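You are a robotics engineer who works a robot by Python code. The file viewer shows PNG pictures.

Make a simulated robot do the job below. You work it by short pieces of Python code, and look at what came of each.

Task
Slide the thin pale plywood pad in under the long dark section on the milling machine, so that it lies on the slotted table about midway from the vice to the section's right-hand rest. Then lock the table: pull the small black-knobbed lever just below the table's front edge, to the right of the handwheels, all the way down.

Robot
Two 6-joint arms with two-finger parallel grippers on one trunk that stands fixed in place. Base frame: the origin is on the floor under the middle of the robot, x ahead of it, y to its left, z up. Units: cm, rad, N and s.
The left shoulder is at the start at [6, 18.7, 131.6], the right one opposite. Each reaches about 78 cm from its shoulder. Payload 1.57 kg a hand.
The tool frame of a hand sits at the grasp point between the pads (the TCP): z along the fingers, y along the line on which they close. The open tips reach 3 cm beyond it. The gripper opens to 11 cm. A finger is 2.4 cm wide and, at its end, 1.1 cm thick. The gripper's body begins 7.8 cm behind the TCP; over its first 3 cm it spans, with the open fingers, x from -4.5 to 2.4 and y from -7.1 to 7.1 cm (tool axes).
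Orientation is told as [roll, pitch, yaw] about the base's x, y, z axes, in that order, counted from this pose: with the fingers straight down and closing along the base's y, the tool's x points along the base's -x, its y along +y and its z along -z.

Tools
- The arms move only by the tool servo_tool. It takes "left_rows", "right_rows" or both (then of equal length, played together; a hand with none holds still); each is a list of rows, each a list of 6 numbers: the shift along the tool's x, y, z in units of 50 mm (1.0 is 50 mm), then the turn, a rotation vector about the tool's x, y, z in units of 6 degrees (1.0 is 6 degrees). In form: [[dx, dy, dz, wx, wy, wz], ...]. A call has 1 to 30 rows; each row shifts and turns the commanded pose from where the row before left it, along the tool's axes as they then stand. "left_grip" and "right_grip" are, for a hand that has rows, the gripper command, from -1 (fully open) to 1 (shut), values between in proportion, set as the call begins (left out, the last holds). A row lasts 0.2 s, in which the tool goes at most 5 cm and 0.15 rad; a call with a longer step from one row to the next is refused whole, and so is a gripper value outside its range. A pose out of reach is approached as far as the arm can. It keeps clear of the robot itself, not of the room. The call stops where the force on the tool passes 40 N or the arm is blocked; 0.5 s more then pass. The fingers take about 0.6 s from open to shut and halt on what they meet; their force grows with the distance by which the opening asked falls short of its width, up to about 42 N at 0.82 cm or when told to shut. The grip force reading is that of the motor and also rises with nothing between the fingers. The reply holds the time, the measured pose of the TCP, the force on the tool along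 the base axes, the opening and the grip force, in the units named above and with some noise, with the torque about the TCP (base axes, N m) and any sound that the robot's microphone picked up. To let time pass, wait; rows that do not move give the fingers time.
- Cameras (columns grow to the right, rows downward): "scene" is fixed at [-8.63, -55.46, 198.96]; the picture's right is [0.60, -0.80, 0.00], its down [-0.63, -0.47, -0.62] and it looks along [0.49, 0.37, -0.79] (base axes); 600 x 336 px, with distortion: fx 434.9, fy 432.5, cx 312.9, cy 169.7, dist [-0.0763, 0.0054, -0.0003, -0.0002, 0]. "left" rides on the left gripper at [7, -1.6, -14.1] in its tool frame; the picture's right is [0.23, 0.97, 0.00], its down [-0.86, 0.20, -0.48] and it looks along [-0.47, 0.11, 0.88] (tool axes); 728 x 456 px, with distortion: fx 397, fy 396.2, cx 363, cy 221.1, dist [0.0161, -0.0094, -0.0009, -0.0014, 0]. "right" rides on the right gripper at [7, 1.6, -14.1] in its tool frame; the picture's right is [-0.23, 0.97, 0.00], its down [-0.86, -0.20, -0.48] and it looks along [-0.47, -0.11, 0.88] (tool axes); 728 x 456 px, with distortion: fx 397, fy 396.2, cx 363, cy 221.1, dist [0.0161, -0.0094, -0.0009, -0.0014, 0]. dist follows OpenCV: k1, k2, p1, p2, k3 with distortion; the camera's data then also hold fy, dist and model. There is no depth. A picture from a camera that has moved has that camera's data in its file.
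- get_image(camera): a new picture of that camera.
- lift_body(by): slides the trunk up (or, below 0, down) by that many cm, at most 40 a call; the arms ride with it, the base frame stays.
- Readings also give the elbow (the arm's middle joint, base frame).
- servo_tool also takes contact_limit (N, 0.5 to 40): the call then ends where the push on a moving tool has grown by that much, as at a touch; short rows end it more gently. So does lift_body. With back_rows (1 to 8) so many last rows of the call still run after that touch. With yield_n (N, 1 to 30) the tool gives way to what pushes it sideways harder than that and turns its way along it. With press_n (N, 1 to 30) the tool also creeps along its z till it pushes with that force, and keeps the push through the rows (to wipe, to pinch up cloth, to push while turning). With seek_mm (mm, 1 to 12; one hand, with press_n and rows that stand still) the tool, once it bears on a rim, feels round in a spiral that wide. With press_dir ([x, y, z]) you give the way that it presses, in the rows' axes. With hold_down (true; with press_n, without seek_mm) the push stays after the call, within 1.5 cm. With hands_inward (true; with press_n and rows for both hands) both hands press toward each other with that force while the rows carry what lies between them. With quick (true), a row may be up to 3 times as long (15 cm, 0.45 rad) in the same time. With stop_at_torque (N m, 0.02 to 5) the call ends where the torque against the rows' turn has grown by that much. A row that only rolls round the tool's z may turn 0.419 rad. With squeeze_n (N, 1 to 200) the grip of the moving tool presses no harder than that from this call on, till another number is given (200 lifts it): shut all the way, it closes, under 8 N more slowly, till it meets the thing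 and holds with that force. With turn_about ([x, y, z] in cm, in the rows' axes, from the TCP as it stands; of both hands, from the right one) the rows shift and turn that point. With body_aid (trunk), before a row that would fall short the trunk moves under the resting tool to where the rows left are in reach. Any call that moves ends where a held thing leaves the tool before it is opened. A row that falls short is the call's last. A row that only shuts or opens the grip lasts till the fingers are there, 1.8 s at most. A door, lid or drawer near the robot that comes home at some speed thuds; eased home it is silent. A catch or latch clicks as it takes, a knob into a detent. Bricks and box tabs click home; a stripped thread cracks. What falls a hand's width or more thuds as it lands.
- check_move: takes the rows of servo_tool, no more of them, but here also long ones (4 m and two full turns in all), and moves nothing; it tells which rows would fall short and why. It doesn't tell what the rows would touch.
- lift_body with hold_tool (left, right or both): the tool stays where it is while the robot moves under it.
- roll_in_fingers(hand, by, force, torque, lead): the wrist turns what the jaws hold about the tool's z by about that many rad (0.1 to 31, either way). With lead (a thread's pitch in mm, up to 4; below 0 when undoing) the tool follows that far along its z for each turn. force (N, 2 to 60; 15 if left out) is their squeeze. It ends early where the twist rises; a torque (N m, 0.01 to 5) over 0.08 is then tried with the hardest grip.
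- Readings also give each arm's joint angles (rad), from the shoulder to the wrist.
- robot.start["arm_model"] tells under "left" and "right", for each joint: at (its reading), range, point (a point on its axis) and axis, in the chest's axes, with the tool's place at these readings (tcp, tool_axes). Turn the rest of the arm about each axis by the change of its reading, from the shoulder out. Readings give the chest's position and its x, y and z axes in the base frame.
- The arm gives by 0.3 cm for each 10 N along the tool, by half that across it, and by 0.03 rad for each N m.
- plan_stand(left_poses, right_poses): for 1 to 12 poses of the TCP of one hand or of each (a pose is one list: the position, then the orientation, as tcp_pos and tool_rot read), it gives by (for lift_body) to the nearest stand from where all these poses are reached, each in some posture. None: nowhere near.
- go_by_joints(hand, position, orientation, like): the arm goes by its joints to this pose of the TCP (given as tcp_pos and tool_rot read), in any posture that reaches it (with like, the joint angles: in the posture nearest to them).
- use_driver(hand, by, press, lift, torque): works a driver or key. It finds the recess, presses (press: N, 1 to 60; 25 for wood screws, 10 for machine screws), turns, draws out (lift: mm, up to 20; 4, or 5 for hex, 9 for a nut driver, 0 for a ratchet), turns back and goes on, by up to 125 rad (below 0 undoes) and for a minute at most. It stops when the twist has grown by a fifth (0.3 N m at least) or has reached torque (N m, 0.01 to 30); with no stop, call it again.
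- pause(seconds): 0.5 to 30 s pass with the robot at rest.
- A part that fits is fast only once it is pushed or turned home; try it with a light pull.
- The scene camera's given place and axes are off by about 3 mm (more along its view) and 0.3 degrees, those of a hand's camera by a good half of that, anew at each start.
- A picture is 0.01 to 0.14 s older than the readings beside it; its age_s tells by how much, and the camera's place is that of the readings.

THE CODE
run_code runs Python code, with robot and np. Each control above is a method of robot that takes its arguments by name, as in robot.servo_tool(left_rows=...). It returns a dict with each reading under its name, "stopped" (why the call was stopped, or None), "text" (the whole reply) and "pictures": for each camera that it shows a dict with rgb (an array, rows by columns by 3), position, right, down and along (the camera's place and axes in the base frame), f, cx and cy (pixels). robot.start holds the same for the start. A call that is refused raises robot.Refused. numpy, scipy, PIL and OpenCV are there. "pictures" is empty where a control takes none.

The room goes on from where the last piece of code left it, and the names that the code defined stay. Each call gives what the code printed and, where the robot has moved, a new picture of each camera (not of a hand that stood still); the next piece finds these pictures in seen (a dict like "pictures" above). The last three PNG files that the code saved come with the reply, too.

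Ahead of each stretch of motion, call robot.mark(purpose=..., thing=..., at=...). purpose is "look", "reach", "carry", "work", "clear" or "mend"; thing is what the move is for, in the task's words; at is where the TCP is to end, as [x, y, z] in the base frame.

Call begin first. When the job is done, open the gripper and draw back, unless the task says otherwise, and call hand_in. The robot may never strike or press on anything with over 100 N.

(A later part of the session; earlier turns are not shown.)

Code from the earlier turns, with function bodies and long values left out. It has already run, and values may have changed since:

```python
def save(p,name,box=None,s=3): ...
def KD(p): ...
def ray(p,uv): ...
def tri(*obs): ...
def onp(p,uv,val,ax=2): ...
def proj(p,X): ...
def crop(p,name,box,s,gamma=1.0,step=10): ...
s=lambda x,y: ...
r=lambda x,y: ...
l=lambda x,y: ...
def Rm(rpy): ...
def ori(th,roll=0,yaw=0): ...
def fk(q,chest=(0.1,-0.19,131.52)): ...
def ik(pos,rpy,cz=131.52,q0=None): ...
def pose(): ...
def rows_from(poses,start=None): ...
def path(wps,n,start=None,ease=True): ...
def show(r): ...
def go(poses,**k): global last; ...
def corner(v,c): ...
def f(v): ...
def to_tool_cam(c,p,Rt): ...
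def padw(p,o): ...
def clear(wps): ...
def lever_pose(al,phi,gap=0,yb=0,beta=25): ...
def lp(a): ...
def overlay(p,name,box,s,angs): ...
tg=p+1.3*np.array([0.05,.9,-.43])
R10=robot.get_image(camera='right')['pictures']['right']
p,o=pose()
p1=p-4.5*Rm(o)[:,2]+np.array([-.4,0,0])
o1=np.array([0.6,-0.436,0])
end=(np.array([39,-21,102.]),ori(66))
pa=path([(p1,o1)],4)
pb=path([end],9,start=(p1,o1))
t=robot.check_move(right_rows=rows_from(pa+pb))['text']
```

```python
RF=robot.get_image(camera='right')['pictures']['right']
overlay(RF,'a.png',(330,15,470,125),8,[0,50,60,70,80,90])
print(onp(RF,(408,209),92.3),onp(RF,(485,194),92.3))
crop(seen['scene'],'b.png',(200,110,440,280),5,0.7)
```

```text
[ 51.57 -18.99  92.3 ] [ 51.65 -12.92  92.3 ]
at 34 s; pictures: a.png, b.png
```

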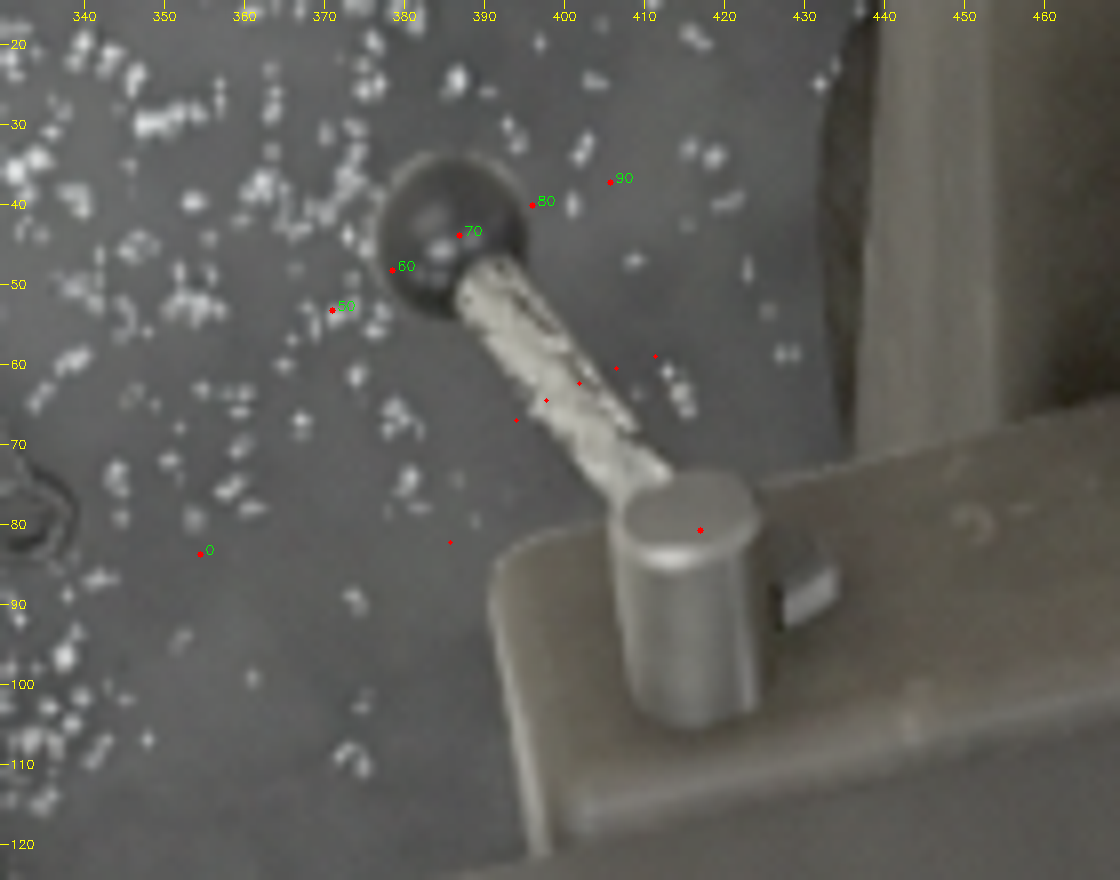

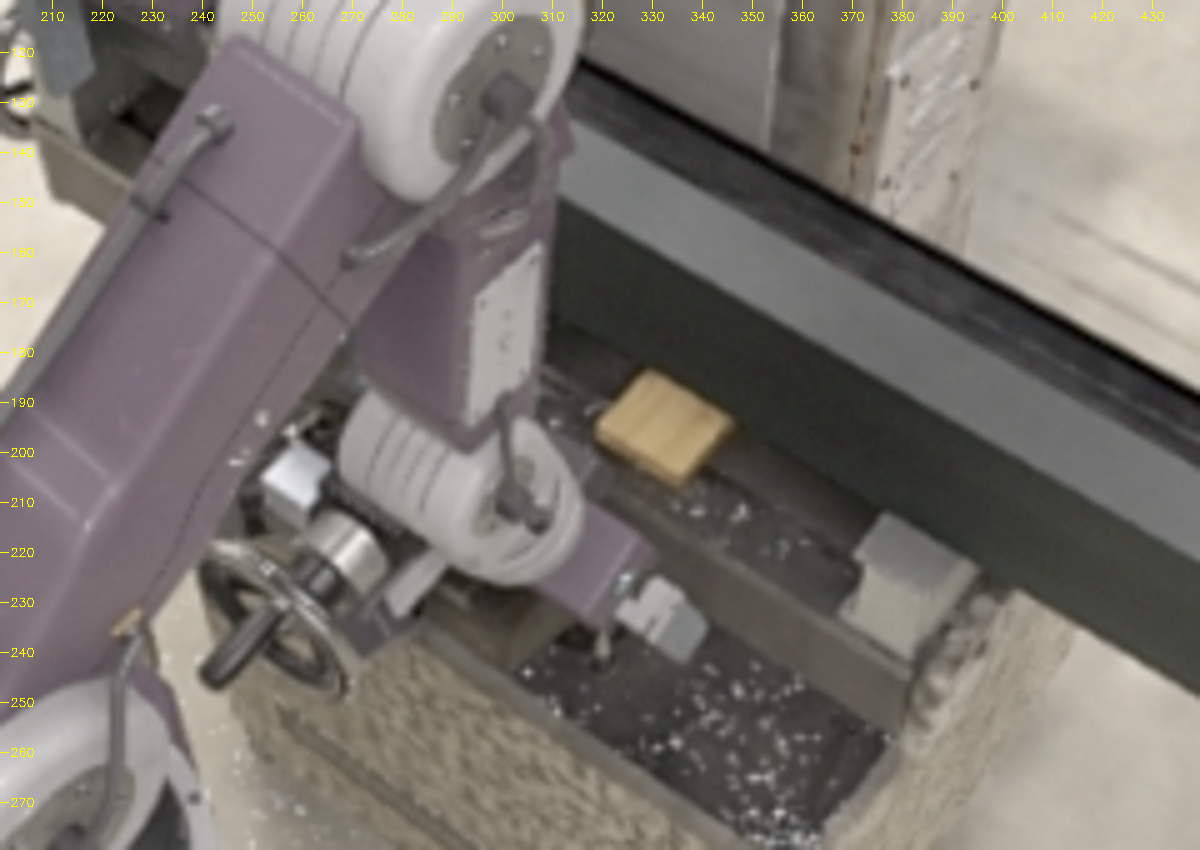

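Request:
hand_in()

```text
Handed in.
```

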